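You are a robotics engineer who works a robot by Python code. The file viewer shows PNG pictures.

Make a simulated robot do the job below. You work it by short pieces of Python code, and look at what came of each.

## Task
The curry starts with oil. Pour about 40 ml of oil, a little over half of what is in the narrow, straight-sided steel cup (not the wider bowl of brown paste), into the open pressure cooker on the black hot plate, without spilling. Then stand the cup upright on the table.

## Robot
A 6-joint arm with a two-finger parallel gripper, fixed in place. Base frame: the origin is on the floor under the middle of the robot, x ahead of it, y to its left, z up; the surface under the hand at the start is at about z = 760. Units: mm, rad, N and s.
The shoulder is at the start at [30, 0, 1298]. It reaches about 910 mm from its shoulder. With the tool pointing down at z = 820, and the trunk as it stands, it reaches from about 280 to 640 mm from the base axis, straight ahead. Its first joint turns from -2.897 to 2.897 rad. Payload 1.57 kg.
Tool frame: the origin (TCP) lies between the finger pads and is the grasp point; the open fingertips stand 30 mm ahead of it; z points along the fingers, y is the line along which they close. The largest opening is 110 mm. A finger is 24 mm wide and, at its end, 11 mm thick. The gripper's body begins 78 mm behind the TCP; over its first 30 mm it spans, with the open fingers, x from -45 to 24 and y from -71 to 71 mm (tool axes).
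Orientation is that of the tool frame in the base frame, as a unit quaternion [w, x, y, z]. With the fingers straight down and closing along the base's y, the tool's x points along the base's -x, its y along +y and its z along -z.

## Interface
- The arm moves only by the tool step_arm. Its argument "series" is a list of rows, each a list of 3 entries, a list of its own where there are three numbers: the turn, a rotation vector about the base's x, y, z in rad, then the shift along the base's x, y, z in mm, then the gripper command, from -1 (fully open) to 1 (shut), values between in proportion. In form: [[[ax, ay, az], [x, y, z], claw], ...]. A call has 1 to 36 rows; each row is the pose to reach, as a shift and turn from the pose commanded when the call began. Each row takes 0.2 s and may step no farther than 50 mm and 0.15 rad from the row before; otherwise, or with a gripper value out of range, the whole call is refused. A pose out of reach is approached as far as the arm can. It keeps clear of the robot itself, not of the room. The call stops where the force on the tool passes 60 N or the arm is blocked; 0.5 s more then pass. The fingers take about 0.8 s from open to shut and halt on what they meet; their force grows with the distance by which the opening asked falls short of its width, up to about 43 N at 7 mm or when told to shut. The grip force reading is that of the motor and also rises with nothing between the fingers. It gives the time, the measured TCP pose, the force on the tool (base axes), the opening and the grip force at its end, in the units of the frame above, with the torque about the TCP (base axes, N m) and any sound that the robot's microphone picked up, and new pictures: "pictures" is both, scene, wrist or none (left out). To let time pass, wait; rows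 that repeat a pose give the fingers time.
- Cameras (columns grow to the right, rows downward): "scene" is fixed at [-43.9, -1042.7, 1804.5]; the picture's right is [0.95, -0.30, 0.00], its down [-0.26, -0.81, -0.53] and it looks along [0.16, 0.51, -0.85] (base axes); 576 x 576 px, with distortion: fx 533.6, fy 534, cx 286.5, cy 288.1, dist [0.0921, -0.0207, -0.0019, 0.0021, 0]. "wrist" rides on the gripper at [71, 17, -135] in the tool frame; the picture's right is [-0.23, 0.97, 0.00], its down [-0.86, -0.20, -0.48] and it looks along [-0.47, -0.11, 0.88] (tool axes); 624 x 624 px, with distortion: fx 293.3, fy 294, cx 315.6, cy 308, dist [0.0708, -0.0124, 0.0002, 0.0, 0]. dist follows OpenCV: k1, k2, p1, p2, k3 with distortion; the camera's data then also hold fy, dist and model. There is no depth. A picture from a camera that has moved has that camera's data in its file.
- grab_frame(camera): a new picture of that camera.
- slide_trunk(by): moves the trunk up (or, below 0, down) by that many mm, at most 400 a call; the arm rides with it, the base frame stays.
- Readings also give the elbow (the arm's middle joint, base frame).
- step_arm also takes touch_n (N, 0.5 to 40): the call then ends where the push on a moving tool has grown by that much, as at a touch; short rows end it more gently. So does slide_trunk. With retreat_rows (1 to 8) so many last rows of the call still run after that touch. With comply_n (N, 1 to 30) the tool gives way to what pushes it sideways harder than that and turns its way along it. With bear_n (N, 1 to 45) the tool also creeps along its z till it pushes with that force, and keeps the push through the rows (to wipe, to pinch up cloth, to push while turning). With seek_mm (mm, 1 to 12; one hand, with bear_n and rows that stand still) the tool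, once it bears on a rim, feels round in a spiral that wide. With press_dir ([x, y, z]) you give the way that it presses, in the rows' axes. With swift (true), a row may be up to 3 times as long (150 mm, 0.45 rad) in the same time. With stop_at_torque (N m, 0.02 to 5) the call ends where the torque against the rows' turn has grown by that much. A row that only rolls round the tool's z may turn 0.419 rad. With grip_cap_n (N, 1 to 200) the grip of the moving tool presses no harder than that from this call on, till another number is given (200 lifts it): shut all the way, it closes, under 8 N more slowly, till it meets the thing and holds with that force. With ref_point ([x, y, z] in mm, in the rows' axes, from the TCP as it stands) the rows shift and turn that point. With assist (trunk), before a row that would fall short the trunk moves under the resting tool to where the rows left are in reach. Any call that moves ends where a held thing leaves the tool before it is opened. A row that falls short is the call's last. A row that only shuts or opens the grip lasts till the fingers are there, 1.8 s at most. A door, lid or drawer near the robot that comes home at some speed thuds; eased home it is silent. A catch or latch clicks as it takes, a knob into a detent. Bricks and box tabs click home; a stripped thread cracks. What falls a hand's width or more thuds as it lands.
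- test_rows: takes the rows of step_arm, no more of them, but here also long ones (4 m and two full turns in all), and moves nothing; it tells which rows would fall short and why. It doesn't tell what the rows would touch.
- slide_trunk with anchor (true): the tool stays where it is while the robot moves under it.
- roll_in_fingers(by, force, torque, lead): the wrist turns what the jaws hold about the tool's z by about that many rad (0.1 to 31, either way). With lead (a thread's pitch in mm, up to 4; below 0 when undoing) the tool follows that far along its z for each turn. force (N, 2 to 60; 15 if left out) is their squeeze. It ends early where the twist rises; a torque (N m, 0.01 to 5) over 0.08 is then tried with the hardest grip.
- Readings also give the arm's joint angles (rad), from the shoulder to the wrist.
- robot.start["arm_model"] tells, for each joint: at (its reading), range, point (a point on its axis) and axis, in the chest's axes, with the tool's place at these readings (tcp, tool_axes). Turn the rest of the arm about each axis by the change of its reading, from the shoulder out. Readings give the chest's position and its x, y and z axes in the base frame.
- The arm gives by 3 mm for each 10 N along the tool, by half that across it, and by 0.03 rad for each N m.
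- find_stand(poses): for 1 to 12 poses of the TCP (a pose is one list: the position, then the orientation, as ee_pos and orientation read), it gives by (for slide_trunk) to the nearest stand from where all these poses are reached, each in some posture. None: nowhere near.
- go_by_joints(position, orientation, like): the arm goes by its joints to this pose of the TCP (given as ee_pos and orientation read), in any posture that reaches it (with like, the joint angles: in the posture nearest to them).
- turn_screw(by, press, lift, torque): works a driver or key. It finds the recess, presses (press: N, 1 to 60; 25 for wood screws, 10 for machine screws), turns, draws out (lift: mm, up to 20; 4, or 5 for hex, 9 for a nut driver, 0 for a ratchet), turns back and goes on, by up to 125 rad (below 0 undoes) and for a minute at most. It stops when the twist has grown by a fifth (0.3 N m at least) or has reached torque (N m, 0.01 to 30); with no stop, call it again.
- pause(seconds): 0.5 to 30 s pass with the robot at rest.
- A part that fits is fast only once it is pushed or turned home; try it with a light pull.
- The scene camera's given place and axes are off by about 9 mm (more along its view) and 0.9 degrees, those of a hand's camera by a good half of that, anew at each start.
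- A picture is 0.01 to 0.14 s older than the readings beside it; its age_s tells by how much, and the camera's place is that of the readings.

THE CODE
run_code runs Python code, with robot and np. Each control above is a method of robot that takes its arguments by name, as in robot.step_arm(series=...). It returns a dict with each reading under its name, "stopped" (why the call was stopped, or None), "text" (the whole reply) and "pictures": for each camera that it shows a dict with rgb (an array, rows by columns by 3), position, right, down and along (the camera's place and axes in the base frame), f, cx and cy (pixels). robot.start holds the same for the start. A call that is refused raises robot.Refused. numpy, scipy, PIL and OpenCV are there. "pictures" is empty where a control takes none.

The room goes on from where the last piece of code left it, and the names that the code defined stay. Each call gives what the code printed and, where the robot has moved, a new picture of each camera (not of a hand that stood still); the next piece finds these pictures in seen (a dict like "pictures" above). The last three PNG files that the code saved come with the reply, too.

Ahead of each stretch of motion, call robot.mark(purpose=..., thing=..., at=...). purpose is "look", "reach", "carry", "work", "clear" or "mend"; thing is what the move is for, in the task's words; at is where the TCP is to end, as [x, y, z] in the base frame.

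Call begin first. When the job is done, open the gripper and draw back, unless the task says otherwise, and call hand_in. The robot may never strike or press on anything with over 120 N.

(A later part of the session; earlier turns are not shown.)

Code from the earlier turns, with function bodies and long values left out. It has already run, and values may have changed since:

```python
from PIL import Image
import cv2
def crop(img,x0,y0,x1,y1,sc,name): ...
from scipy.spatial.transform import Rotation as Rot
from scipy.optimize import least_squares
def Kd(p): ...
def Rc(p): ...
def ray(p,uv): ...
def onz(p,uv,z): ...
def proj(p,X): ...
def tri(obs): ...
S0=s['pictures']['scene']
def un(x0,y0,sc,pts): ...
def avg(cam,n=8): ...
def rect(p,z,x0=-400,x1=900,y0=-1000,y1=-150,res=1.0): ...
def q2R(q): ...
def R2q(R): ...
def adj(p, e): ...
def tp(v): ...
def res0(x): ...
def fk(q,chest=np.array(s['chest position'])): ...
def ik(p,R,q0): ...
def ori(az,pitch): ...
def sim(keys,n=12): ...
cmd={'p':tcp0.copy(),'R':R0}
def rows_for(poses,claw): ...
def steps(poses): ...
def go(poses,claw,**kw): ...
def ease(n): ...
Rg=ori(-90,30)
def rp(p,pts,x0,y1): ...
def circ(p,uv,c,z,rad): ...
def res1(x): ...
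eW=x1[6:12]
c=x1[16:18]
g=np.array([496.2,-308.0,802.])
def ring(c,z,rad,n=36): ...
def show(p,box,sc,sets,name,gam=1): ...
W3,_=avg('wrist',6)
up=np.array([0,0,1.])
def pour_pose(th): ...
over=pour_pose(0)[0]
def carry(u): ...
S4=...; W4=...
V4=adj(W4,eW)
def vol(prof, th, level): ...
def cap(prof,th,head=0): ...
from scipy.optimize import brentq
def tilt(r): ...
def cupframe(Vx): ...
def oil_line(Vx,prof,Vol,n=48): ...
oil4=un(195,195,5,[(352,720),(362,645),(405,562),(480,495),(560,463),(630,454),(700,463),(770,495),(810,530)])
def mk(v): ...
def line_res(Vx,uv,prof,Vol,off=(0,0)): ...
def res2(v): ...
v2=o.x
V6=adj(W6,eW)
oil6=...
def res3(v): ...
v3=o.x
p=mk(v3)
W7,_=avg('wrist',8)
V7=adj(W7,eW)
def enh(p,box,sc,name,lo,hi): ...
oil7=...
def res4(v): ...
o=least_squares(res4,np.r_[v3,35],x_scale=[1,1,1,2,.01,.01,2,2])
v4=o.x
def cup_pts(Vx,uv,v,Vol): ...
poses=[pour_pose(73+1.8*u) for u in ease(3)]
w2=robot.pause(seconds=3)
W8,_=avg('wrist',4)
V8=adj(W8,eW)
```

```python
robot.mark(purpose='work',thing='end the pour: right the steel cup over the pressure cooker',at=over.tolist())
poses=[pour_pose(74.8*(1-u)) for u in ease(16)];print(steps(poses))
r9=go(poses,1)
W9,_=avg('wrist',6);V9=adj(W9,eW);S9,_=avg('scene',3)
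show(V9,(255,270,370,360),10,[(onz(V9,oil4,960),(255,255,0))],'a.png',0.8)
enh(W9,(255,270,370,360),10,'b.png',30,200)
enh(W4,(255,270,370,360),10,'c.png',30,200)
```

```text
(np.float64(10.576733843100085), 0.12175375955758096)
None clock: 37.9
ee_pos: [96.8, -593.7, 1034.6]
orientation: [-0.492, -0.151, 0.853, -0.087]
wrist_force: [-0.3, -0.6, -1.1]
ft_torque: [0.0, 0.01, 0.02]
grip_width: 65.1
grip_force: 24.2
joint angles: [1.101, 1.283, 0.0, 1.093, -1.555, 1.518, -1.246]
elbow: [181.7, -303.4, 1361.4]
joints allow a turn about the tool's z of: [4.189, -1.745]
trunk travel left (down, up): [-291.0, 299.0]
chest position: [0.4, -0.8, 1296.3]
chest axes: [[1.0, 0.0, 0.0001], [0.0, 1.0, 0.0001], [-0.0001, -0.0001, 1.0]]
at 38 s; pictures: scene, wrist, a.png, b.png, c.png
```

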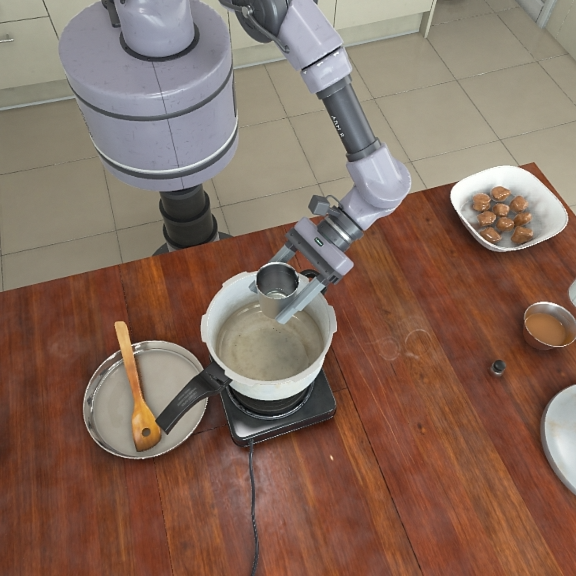

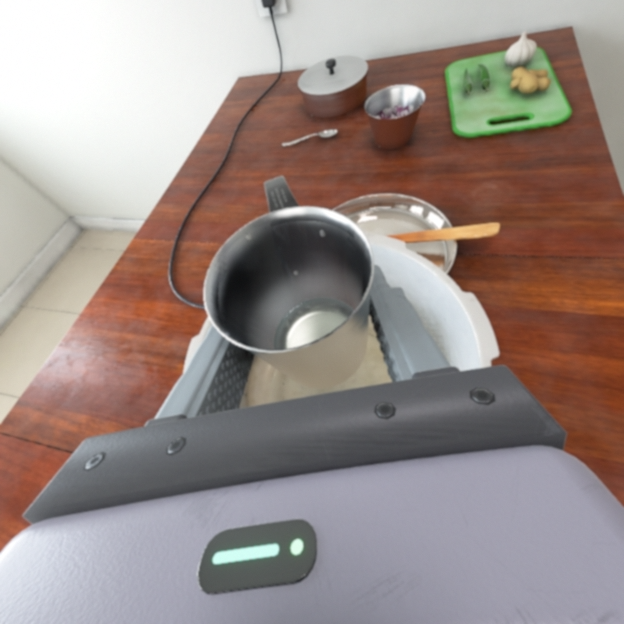

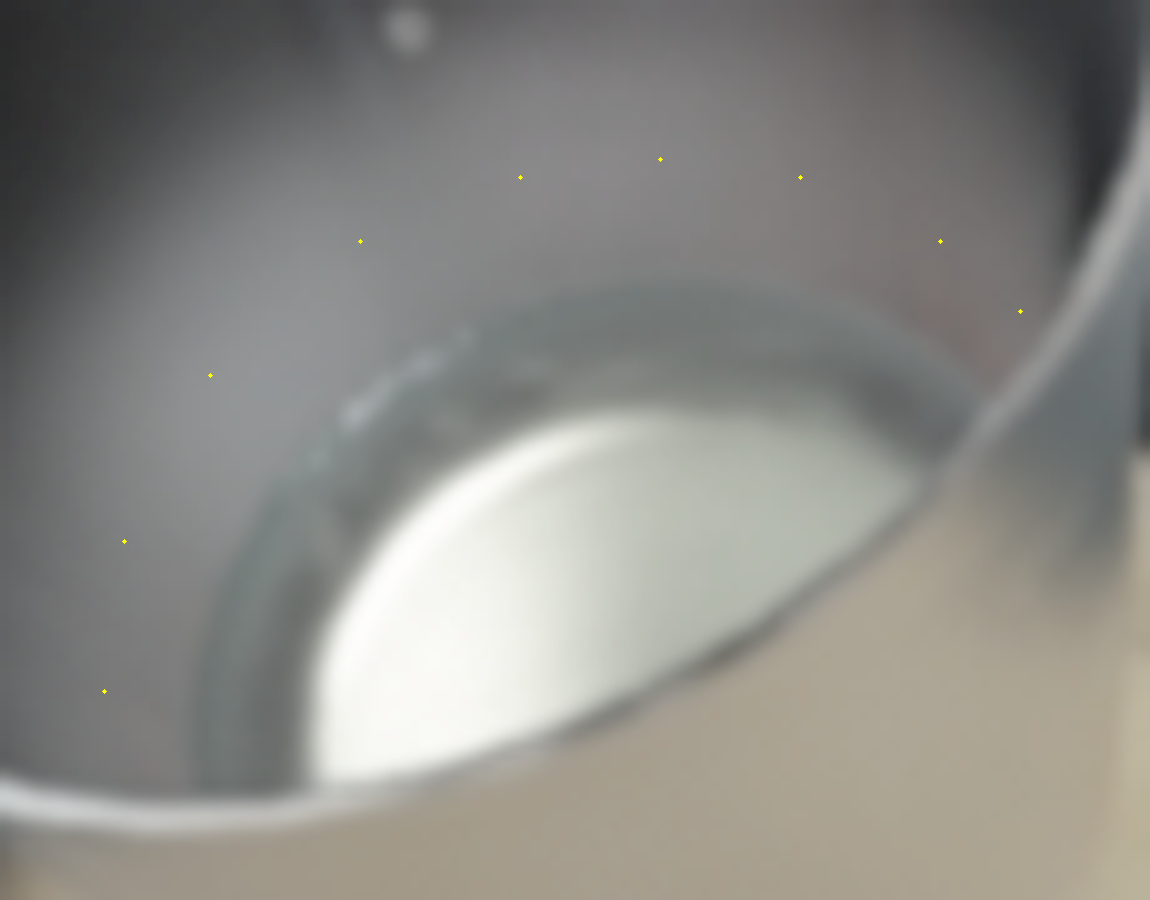

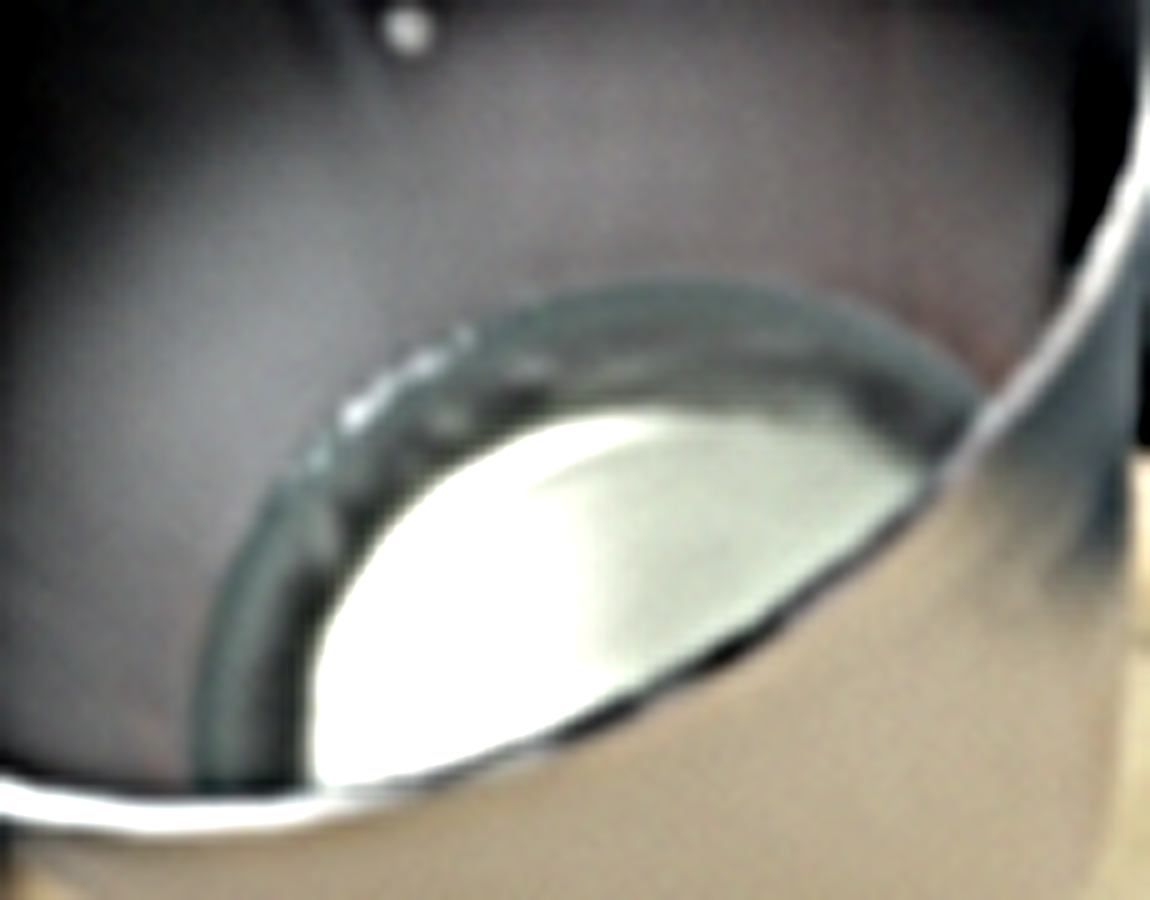

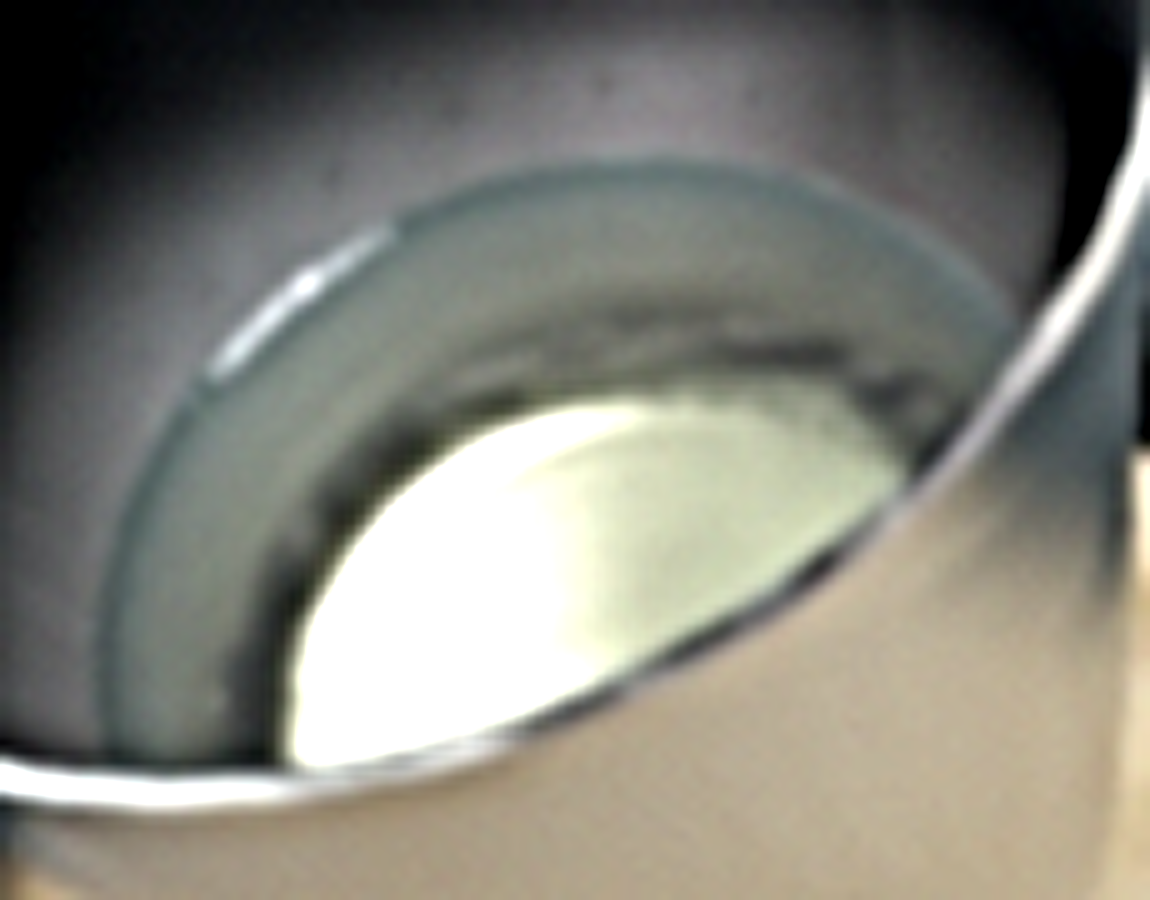

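```python
oil9=un(255,270,10,[(190,740),(205,620),(270,495),(370,385),(480,318),(580,288),(690,276),(800,287),(890,325),(965,385)])
oil4b=un(255,270,10,[(98,700),(115,540),(195,395),(300,280),(430,205),(540,168),(660,157),(780,170),(900,222),(1000,305)])
for vv in (v2,v4):
    out=[]
    for Vx,uv in((V4,oil4b),(V9,oil9)):
        o=least_squares(lambda v:line_res(Vx,uv,mk(vv),v[0],vv[4:6]),[45]);out.append(o.x[0]);print(o.x,o.fun.round(1))
    print('poured',out[0]-out[1])
a=W4['rgb'][195:400,195:395];b=W9['rgb'][195:400,195:395]
ga=a.mean(2);gb=b.mean(2)
Image.fromarray(np.dstack([ga,gb,gb]).astype(np.uint8)).resize((1000,1025),Image.BICUBIC).save('a.png')
Image.fromarray(np.hstack([S4['rgb'][255:325,248:308],S9['rgb'][255:325,248:308]])).resize((1320,770),Image.BICUBIC).save('b.png')
```

```text
[68.928] [ 0.2  0.4 -0.   0.3  0.1  0.1 -0.1 -0.1 -0.5 -0.9]
[30.963] [-0.3  0.2  0.1  0.4  0.4  0.1  0.   0.  -0.5 -1.4]
poured 37.965625075344946
[66.542] [ 0.1  0.3 -0.2  0.1 -0.   0.1  0.   0.1 -0.3 -0.5]
[28.963] [-0.3  0.  -0.1  0.2  0.3  0.1  0.1  0.2 -0.2 -0.9]
poured 37.579367037822095
at 38 s; pictures: a.png, b.png
```

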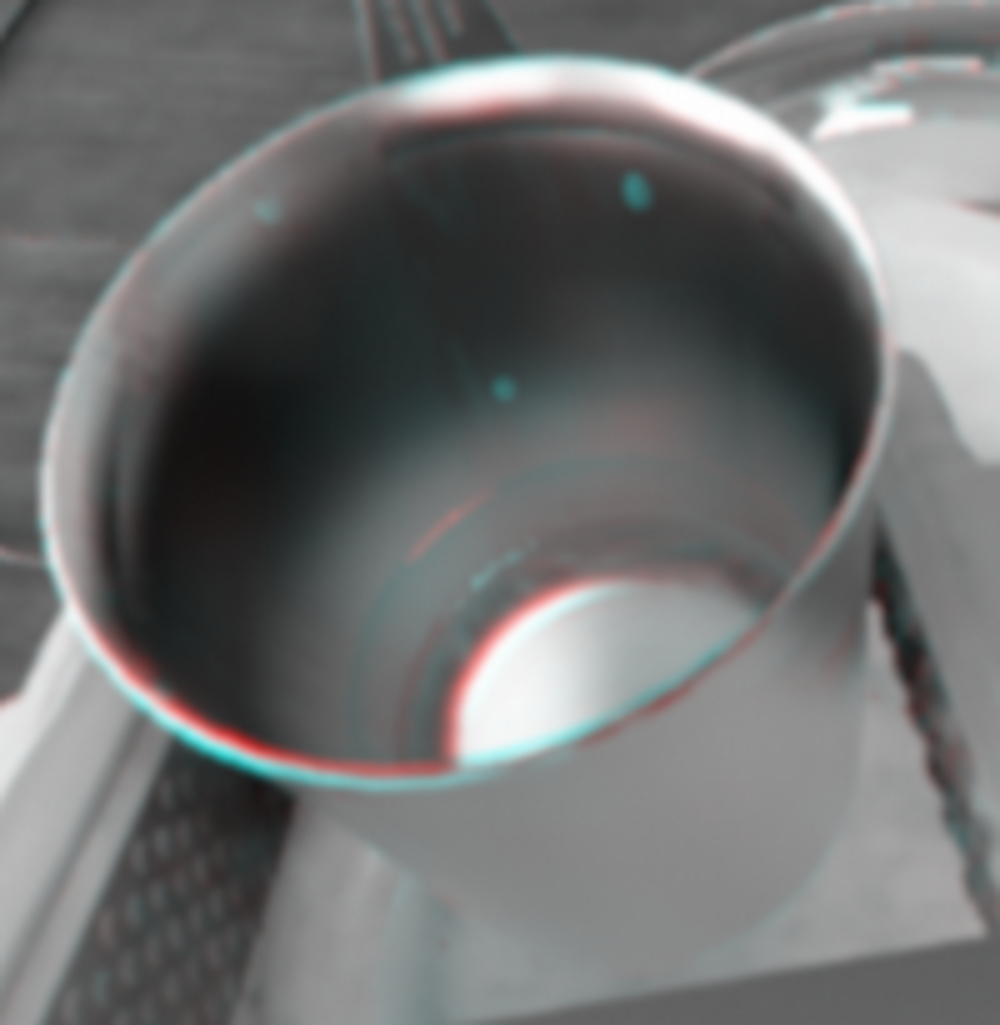

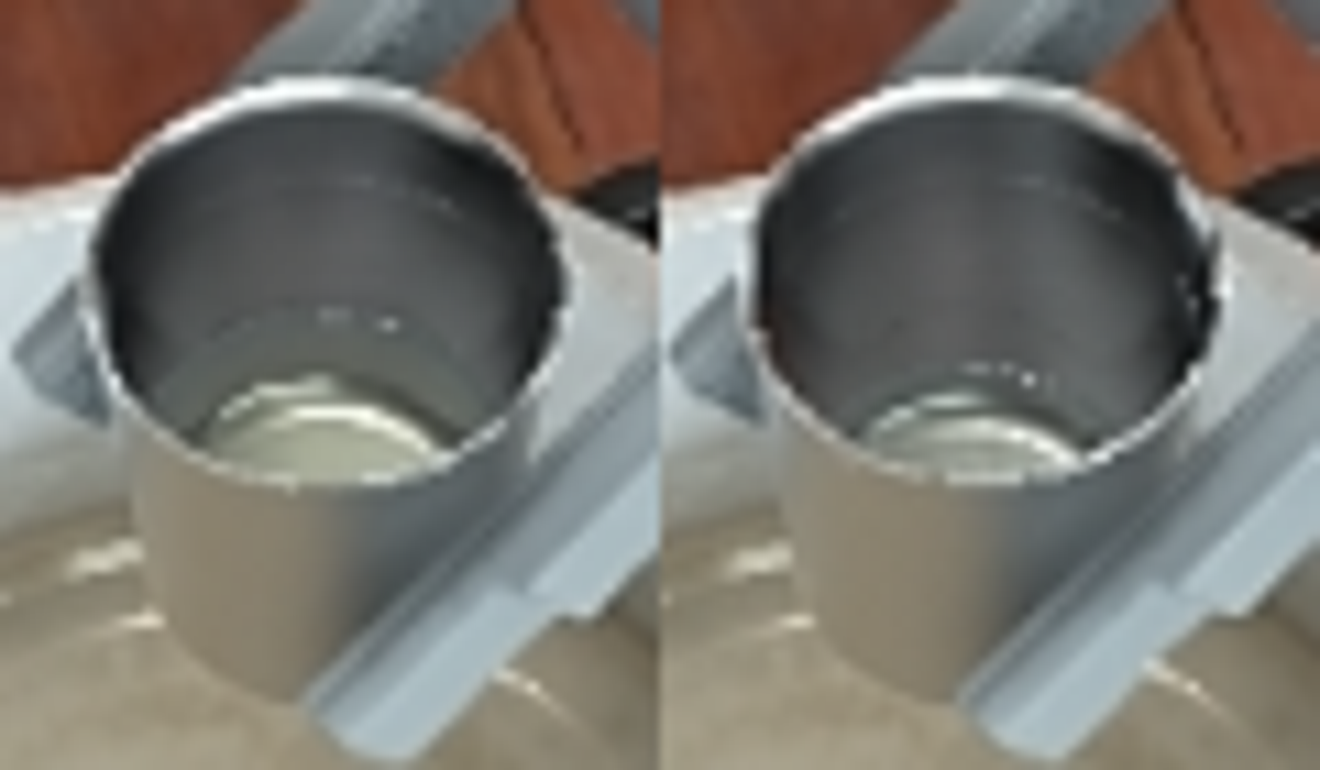

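```python
robot.mark(purpose='carry',thing='narrow steel cup, back upright onto the table',at=g.tolist())
B=[g+[0,0,6],g+[0,0,215],np.array([400,-500,1050.]),over]
poses=[carry(1-u) for u in ease(28)];print(steps(poses))
r10=go(poses,1)
if r10['stopped'] is None:
    r11=go([(g+[0,0,z],Rg) for z in (4,2,0.7,-0.5,-1.5,-2.5,-3.5)],1,touch_n=3)
    W11,_=avg('wrist',3)
    ga=W3['rgb'][150:420,130:420].mean(2);gb=W11['rgb'][150:420,130:420].mean(2)
    Image.fromarray(np.dstack([ga,gb,gb]).astype(np.uint8)).resize((1160,1080),Image.BICUBIC).save('a.png')
```

```text
(np.float64(34.169236139911405), 0.08228926798881174)
None clock: 43.9
ee_pos: [497.0, -308.1, 808.8]
orientation: [-0.356, -0.611, 0.613, -0.353]
wrist_force: [-0.9, 0.3, -0.9]
ft_torque: [0.02, 0.04, -0.02]
grip_width: 65.1
grip_force: 24.4
joint angles: [0.208, 1.71, 0.0, 1.08, -1.888, 1.19, -0.737]
elbow: [356.9, -69.9, 1212.0]
joints allow a turn about the tool's z of: [3.665, -2.269]
trunk travel left (down, up): [-291.0, 299.0]
chest position: [0.5, -0.7, 1296.3]
chest axes: [[1.0, 0.0, 0.0], [0.0, 1.0, 0.0], [0.0, 0.0, 1.0]]
stopped in row 6: the force on the tool changed by as much as was asked; the commanded pose now lies on the row's line, as far along as the tool got clock: 45.6
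ee_pos: [496.4, -308.5, 802.9]
orientation: [-0.355, -0.611, 0.613, -0.353]
wrist_force: [1.0, -0.7, -0.3]
ft_torque: [0.01, -0.02, -0.01]
grip_width: 65.1
grip_force: 24.1
joint angles: [0.208, 1.73, 0.0, 1.056, -1.885, 1.19, -0.742]
elbow: [356.5, -68.8, 1209.2]
joints allow a turn about the tool's z of: [3.665, -2.269]
trunk travel left (down, up): [-291.0, 299.0]
chest position: [0.4, -0.7, 1296.2]
chest axes: [[1.0, 0.0, 0.0001], [0.0, 1.0, 0.0], [-0.0001, 0.0, 1.0]]
stopped in row 6: the force on the tool changed by as much as was asked; the commanded pose now lies on the row's line, as far along as the tool got
at 46 s; pictures: scene, wrist, a.png
```

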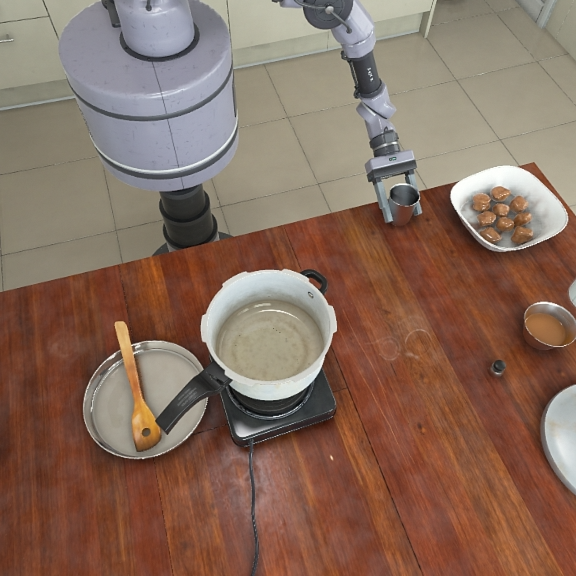

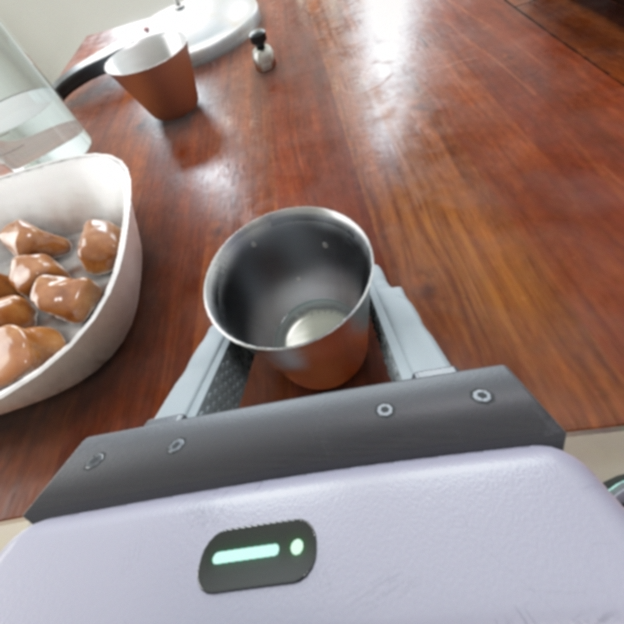

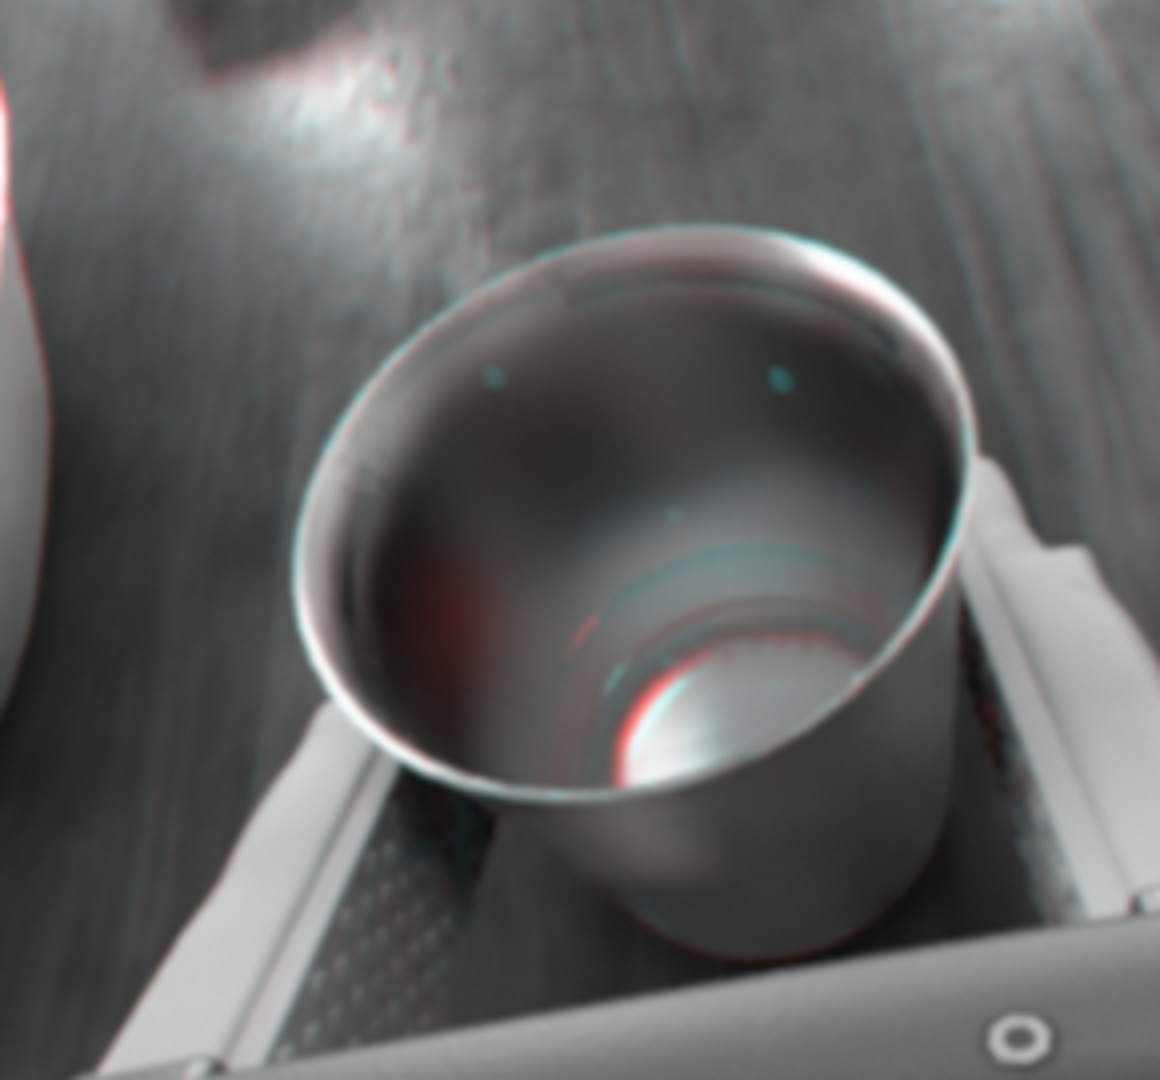

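```python
p0=cmd['p'].copy();Rn=cmd['R'];end=p0+[0,85,140]
robot.mark(purpose='clear',thing='narrow steel cup',at=end.tolist())
poses=[(p0,Rn)]+[(p0+(end-p0)*u,Rn) for u in ease(9)]
r12=go(poses,-1)
W12,_=avg('wrist',4);S12,_=avg('scene',4)
V12=adj(W12,eW)
show(V12,(250,230,390,380),7,[(ring(c,843.8,36.1),(255,0,0))],'a.png')
df=np.abs(S12['rgb'].astype(float)-S0['rgb']).max(2)
Image.fromarray(np.clip(df*6,0,255).astype(np.uint8)).resize((1152,1152)).save('b.png')
Image.fromarray(np.hstack([S0['rgb'][255:455,190:350],S12['rgb'][255:455,190:350]])).resize((1280,800),Image.BICUBIC).save('c.png')
```

```text
None clock: 48.8
ee_pos: [495.5, -223.5, 942.8]
orientation: [-0.353, -0.612, 0.614, -0.352]
wrist_force: [0.6, 0.2, -0.5]
ft_torque: [0.02, 0.01, 0.01]
grip_width: 110.0
grip_force: 0.1
joint angles: [0.03, 1.293, 0.0, 1.553, -1.777, 1.251, -0.684]
elbow: [370.0, -10.0, 1357.5]
joints allow a turn about the tool's z of: [3.665, -2.269]
trunk travel left (down, up): [-291.0, 299.0]
chest position: [0.4, -0.6, 1296.3]
chest axes: [[1.0, 0.0, 0.0001], [0.0, 1.0, -0.0001], [-0.0001, 0.0001, 1.0]]
at 49 s; pictures: scene, wrist, a.png, b.png, c.png
```

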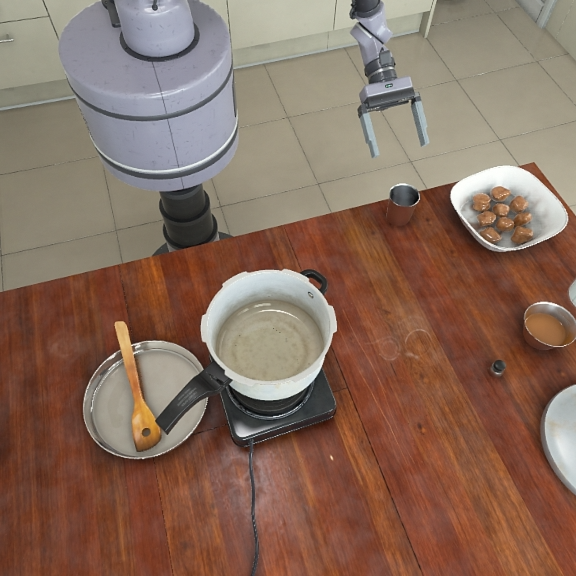

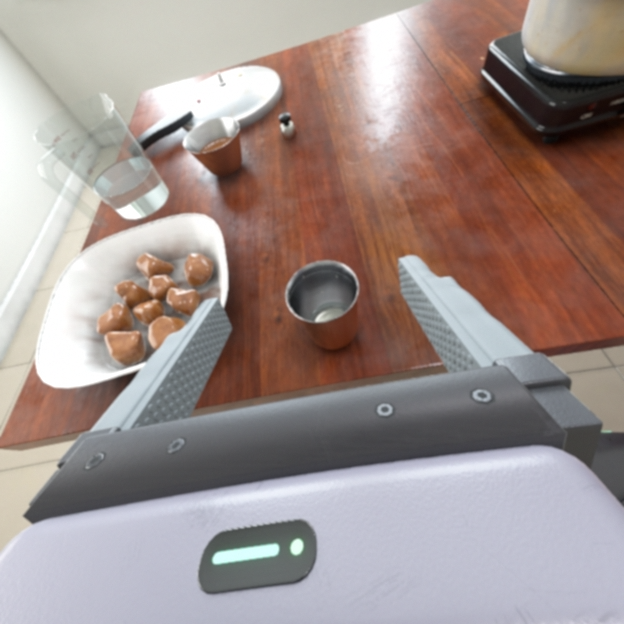

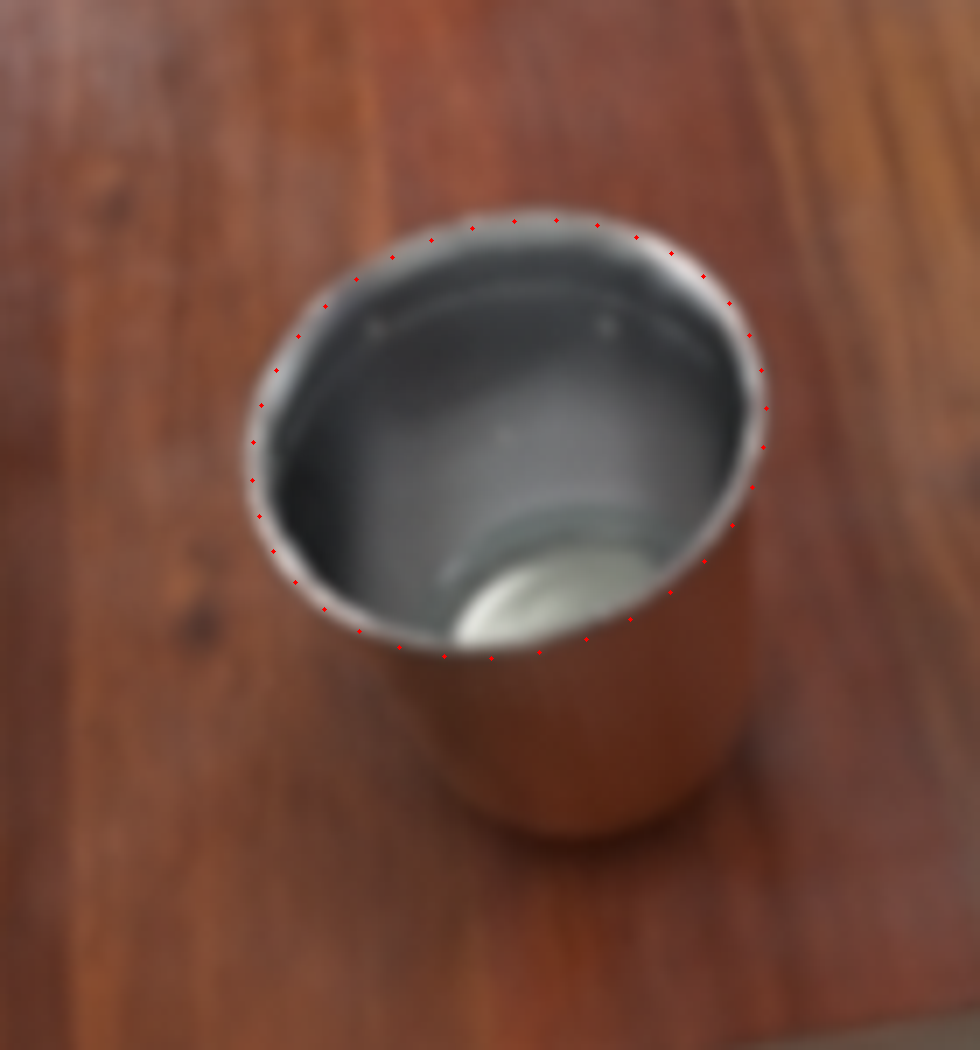

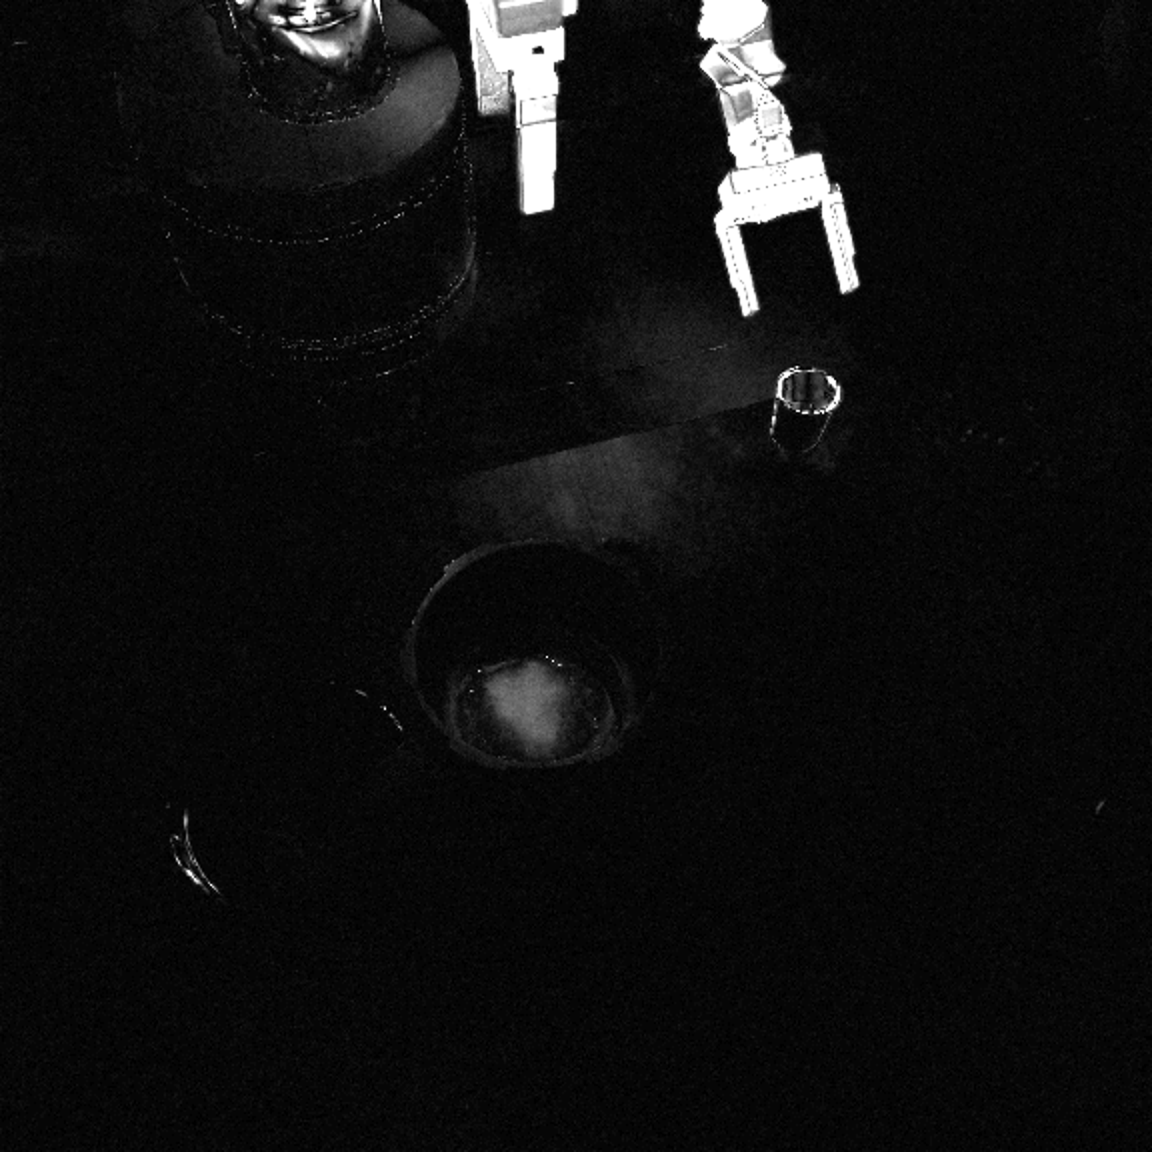

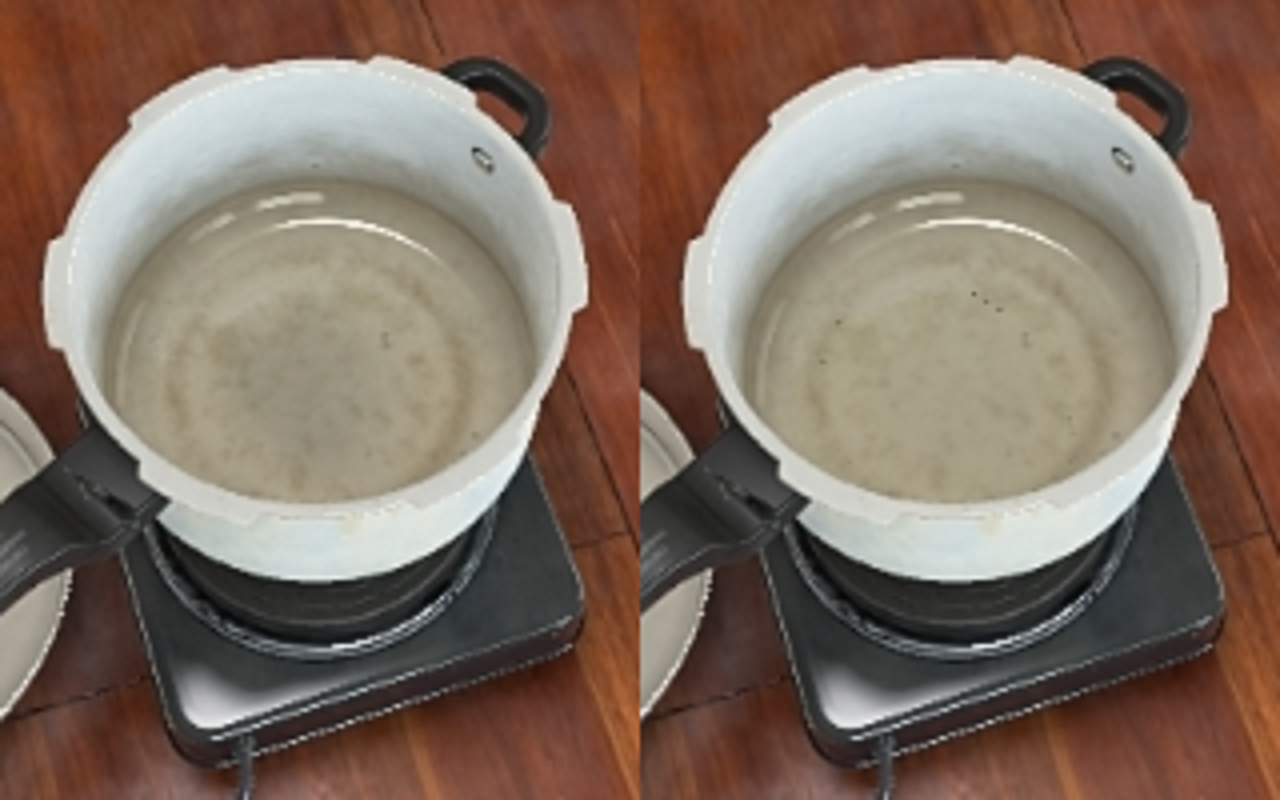

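Request:
hand_in()

```text
Handed in.
```

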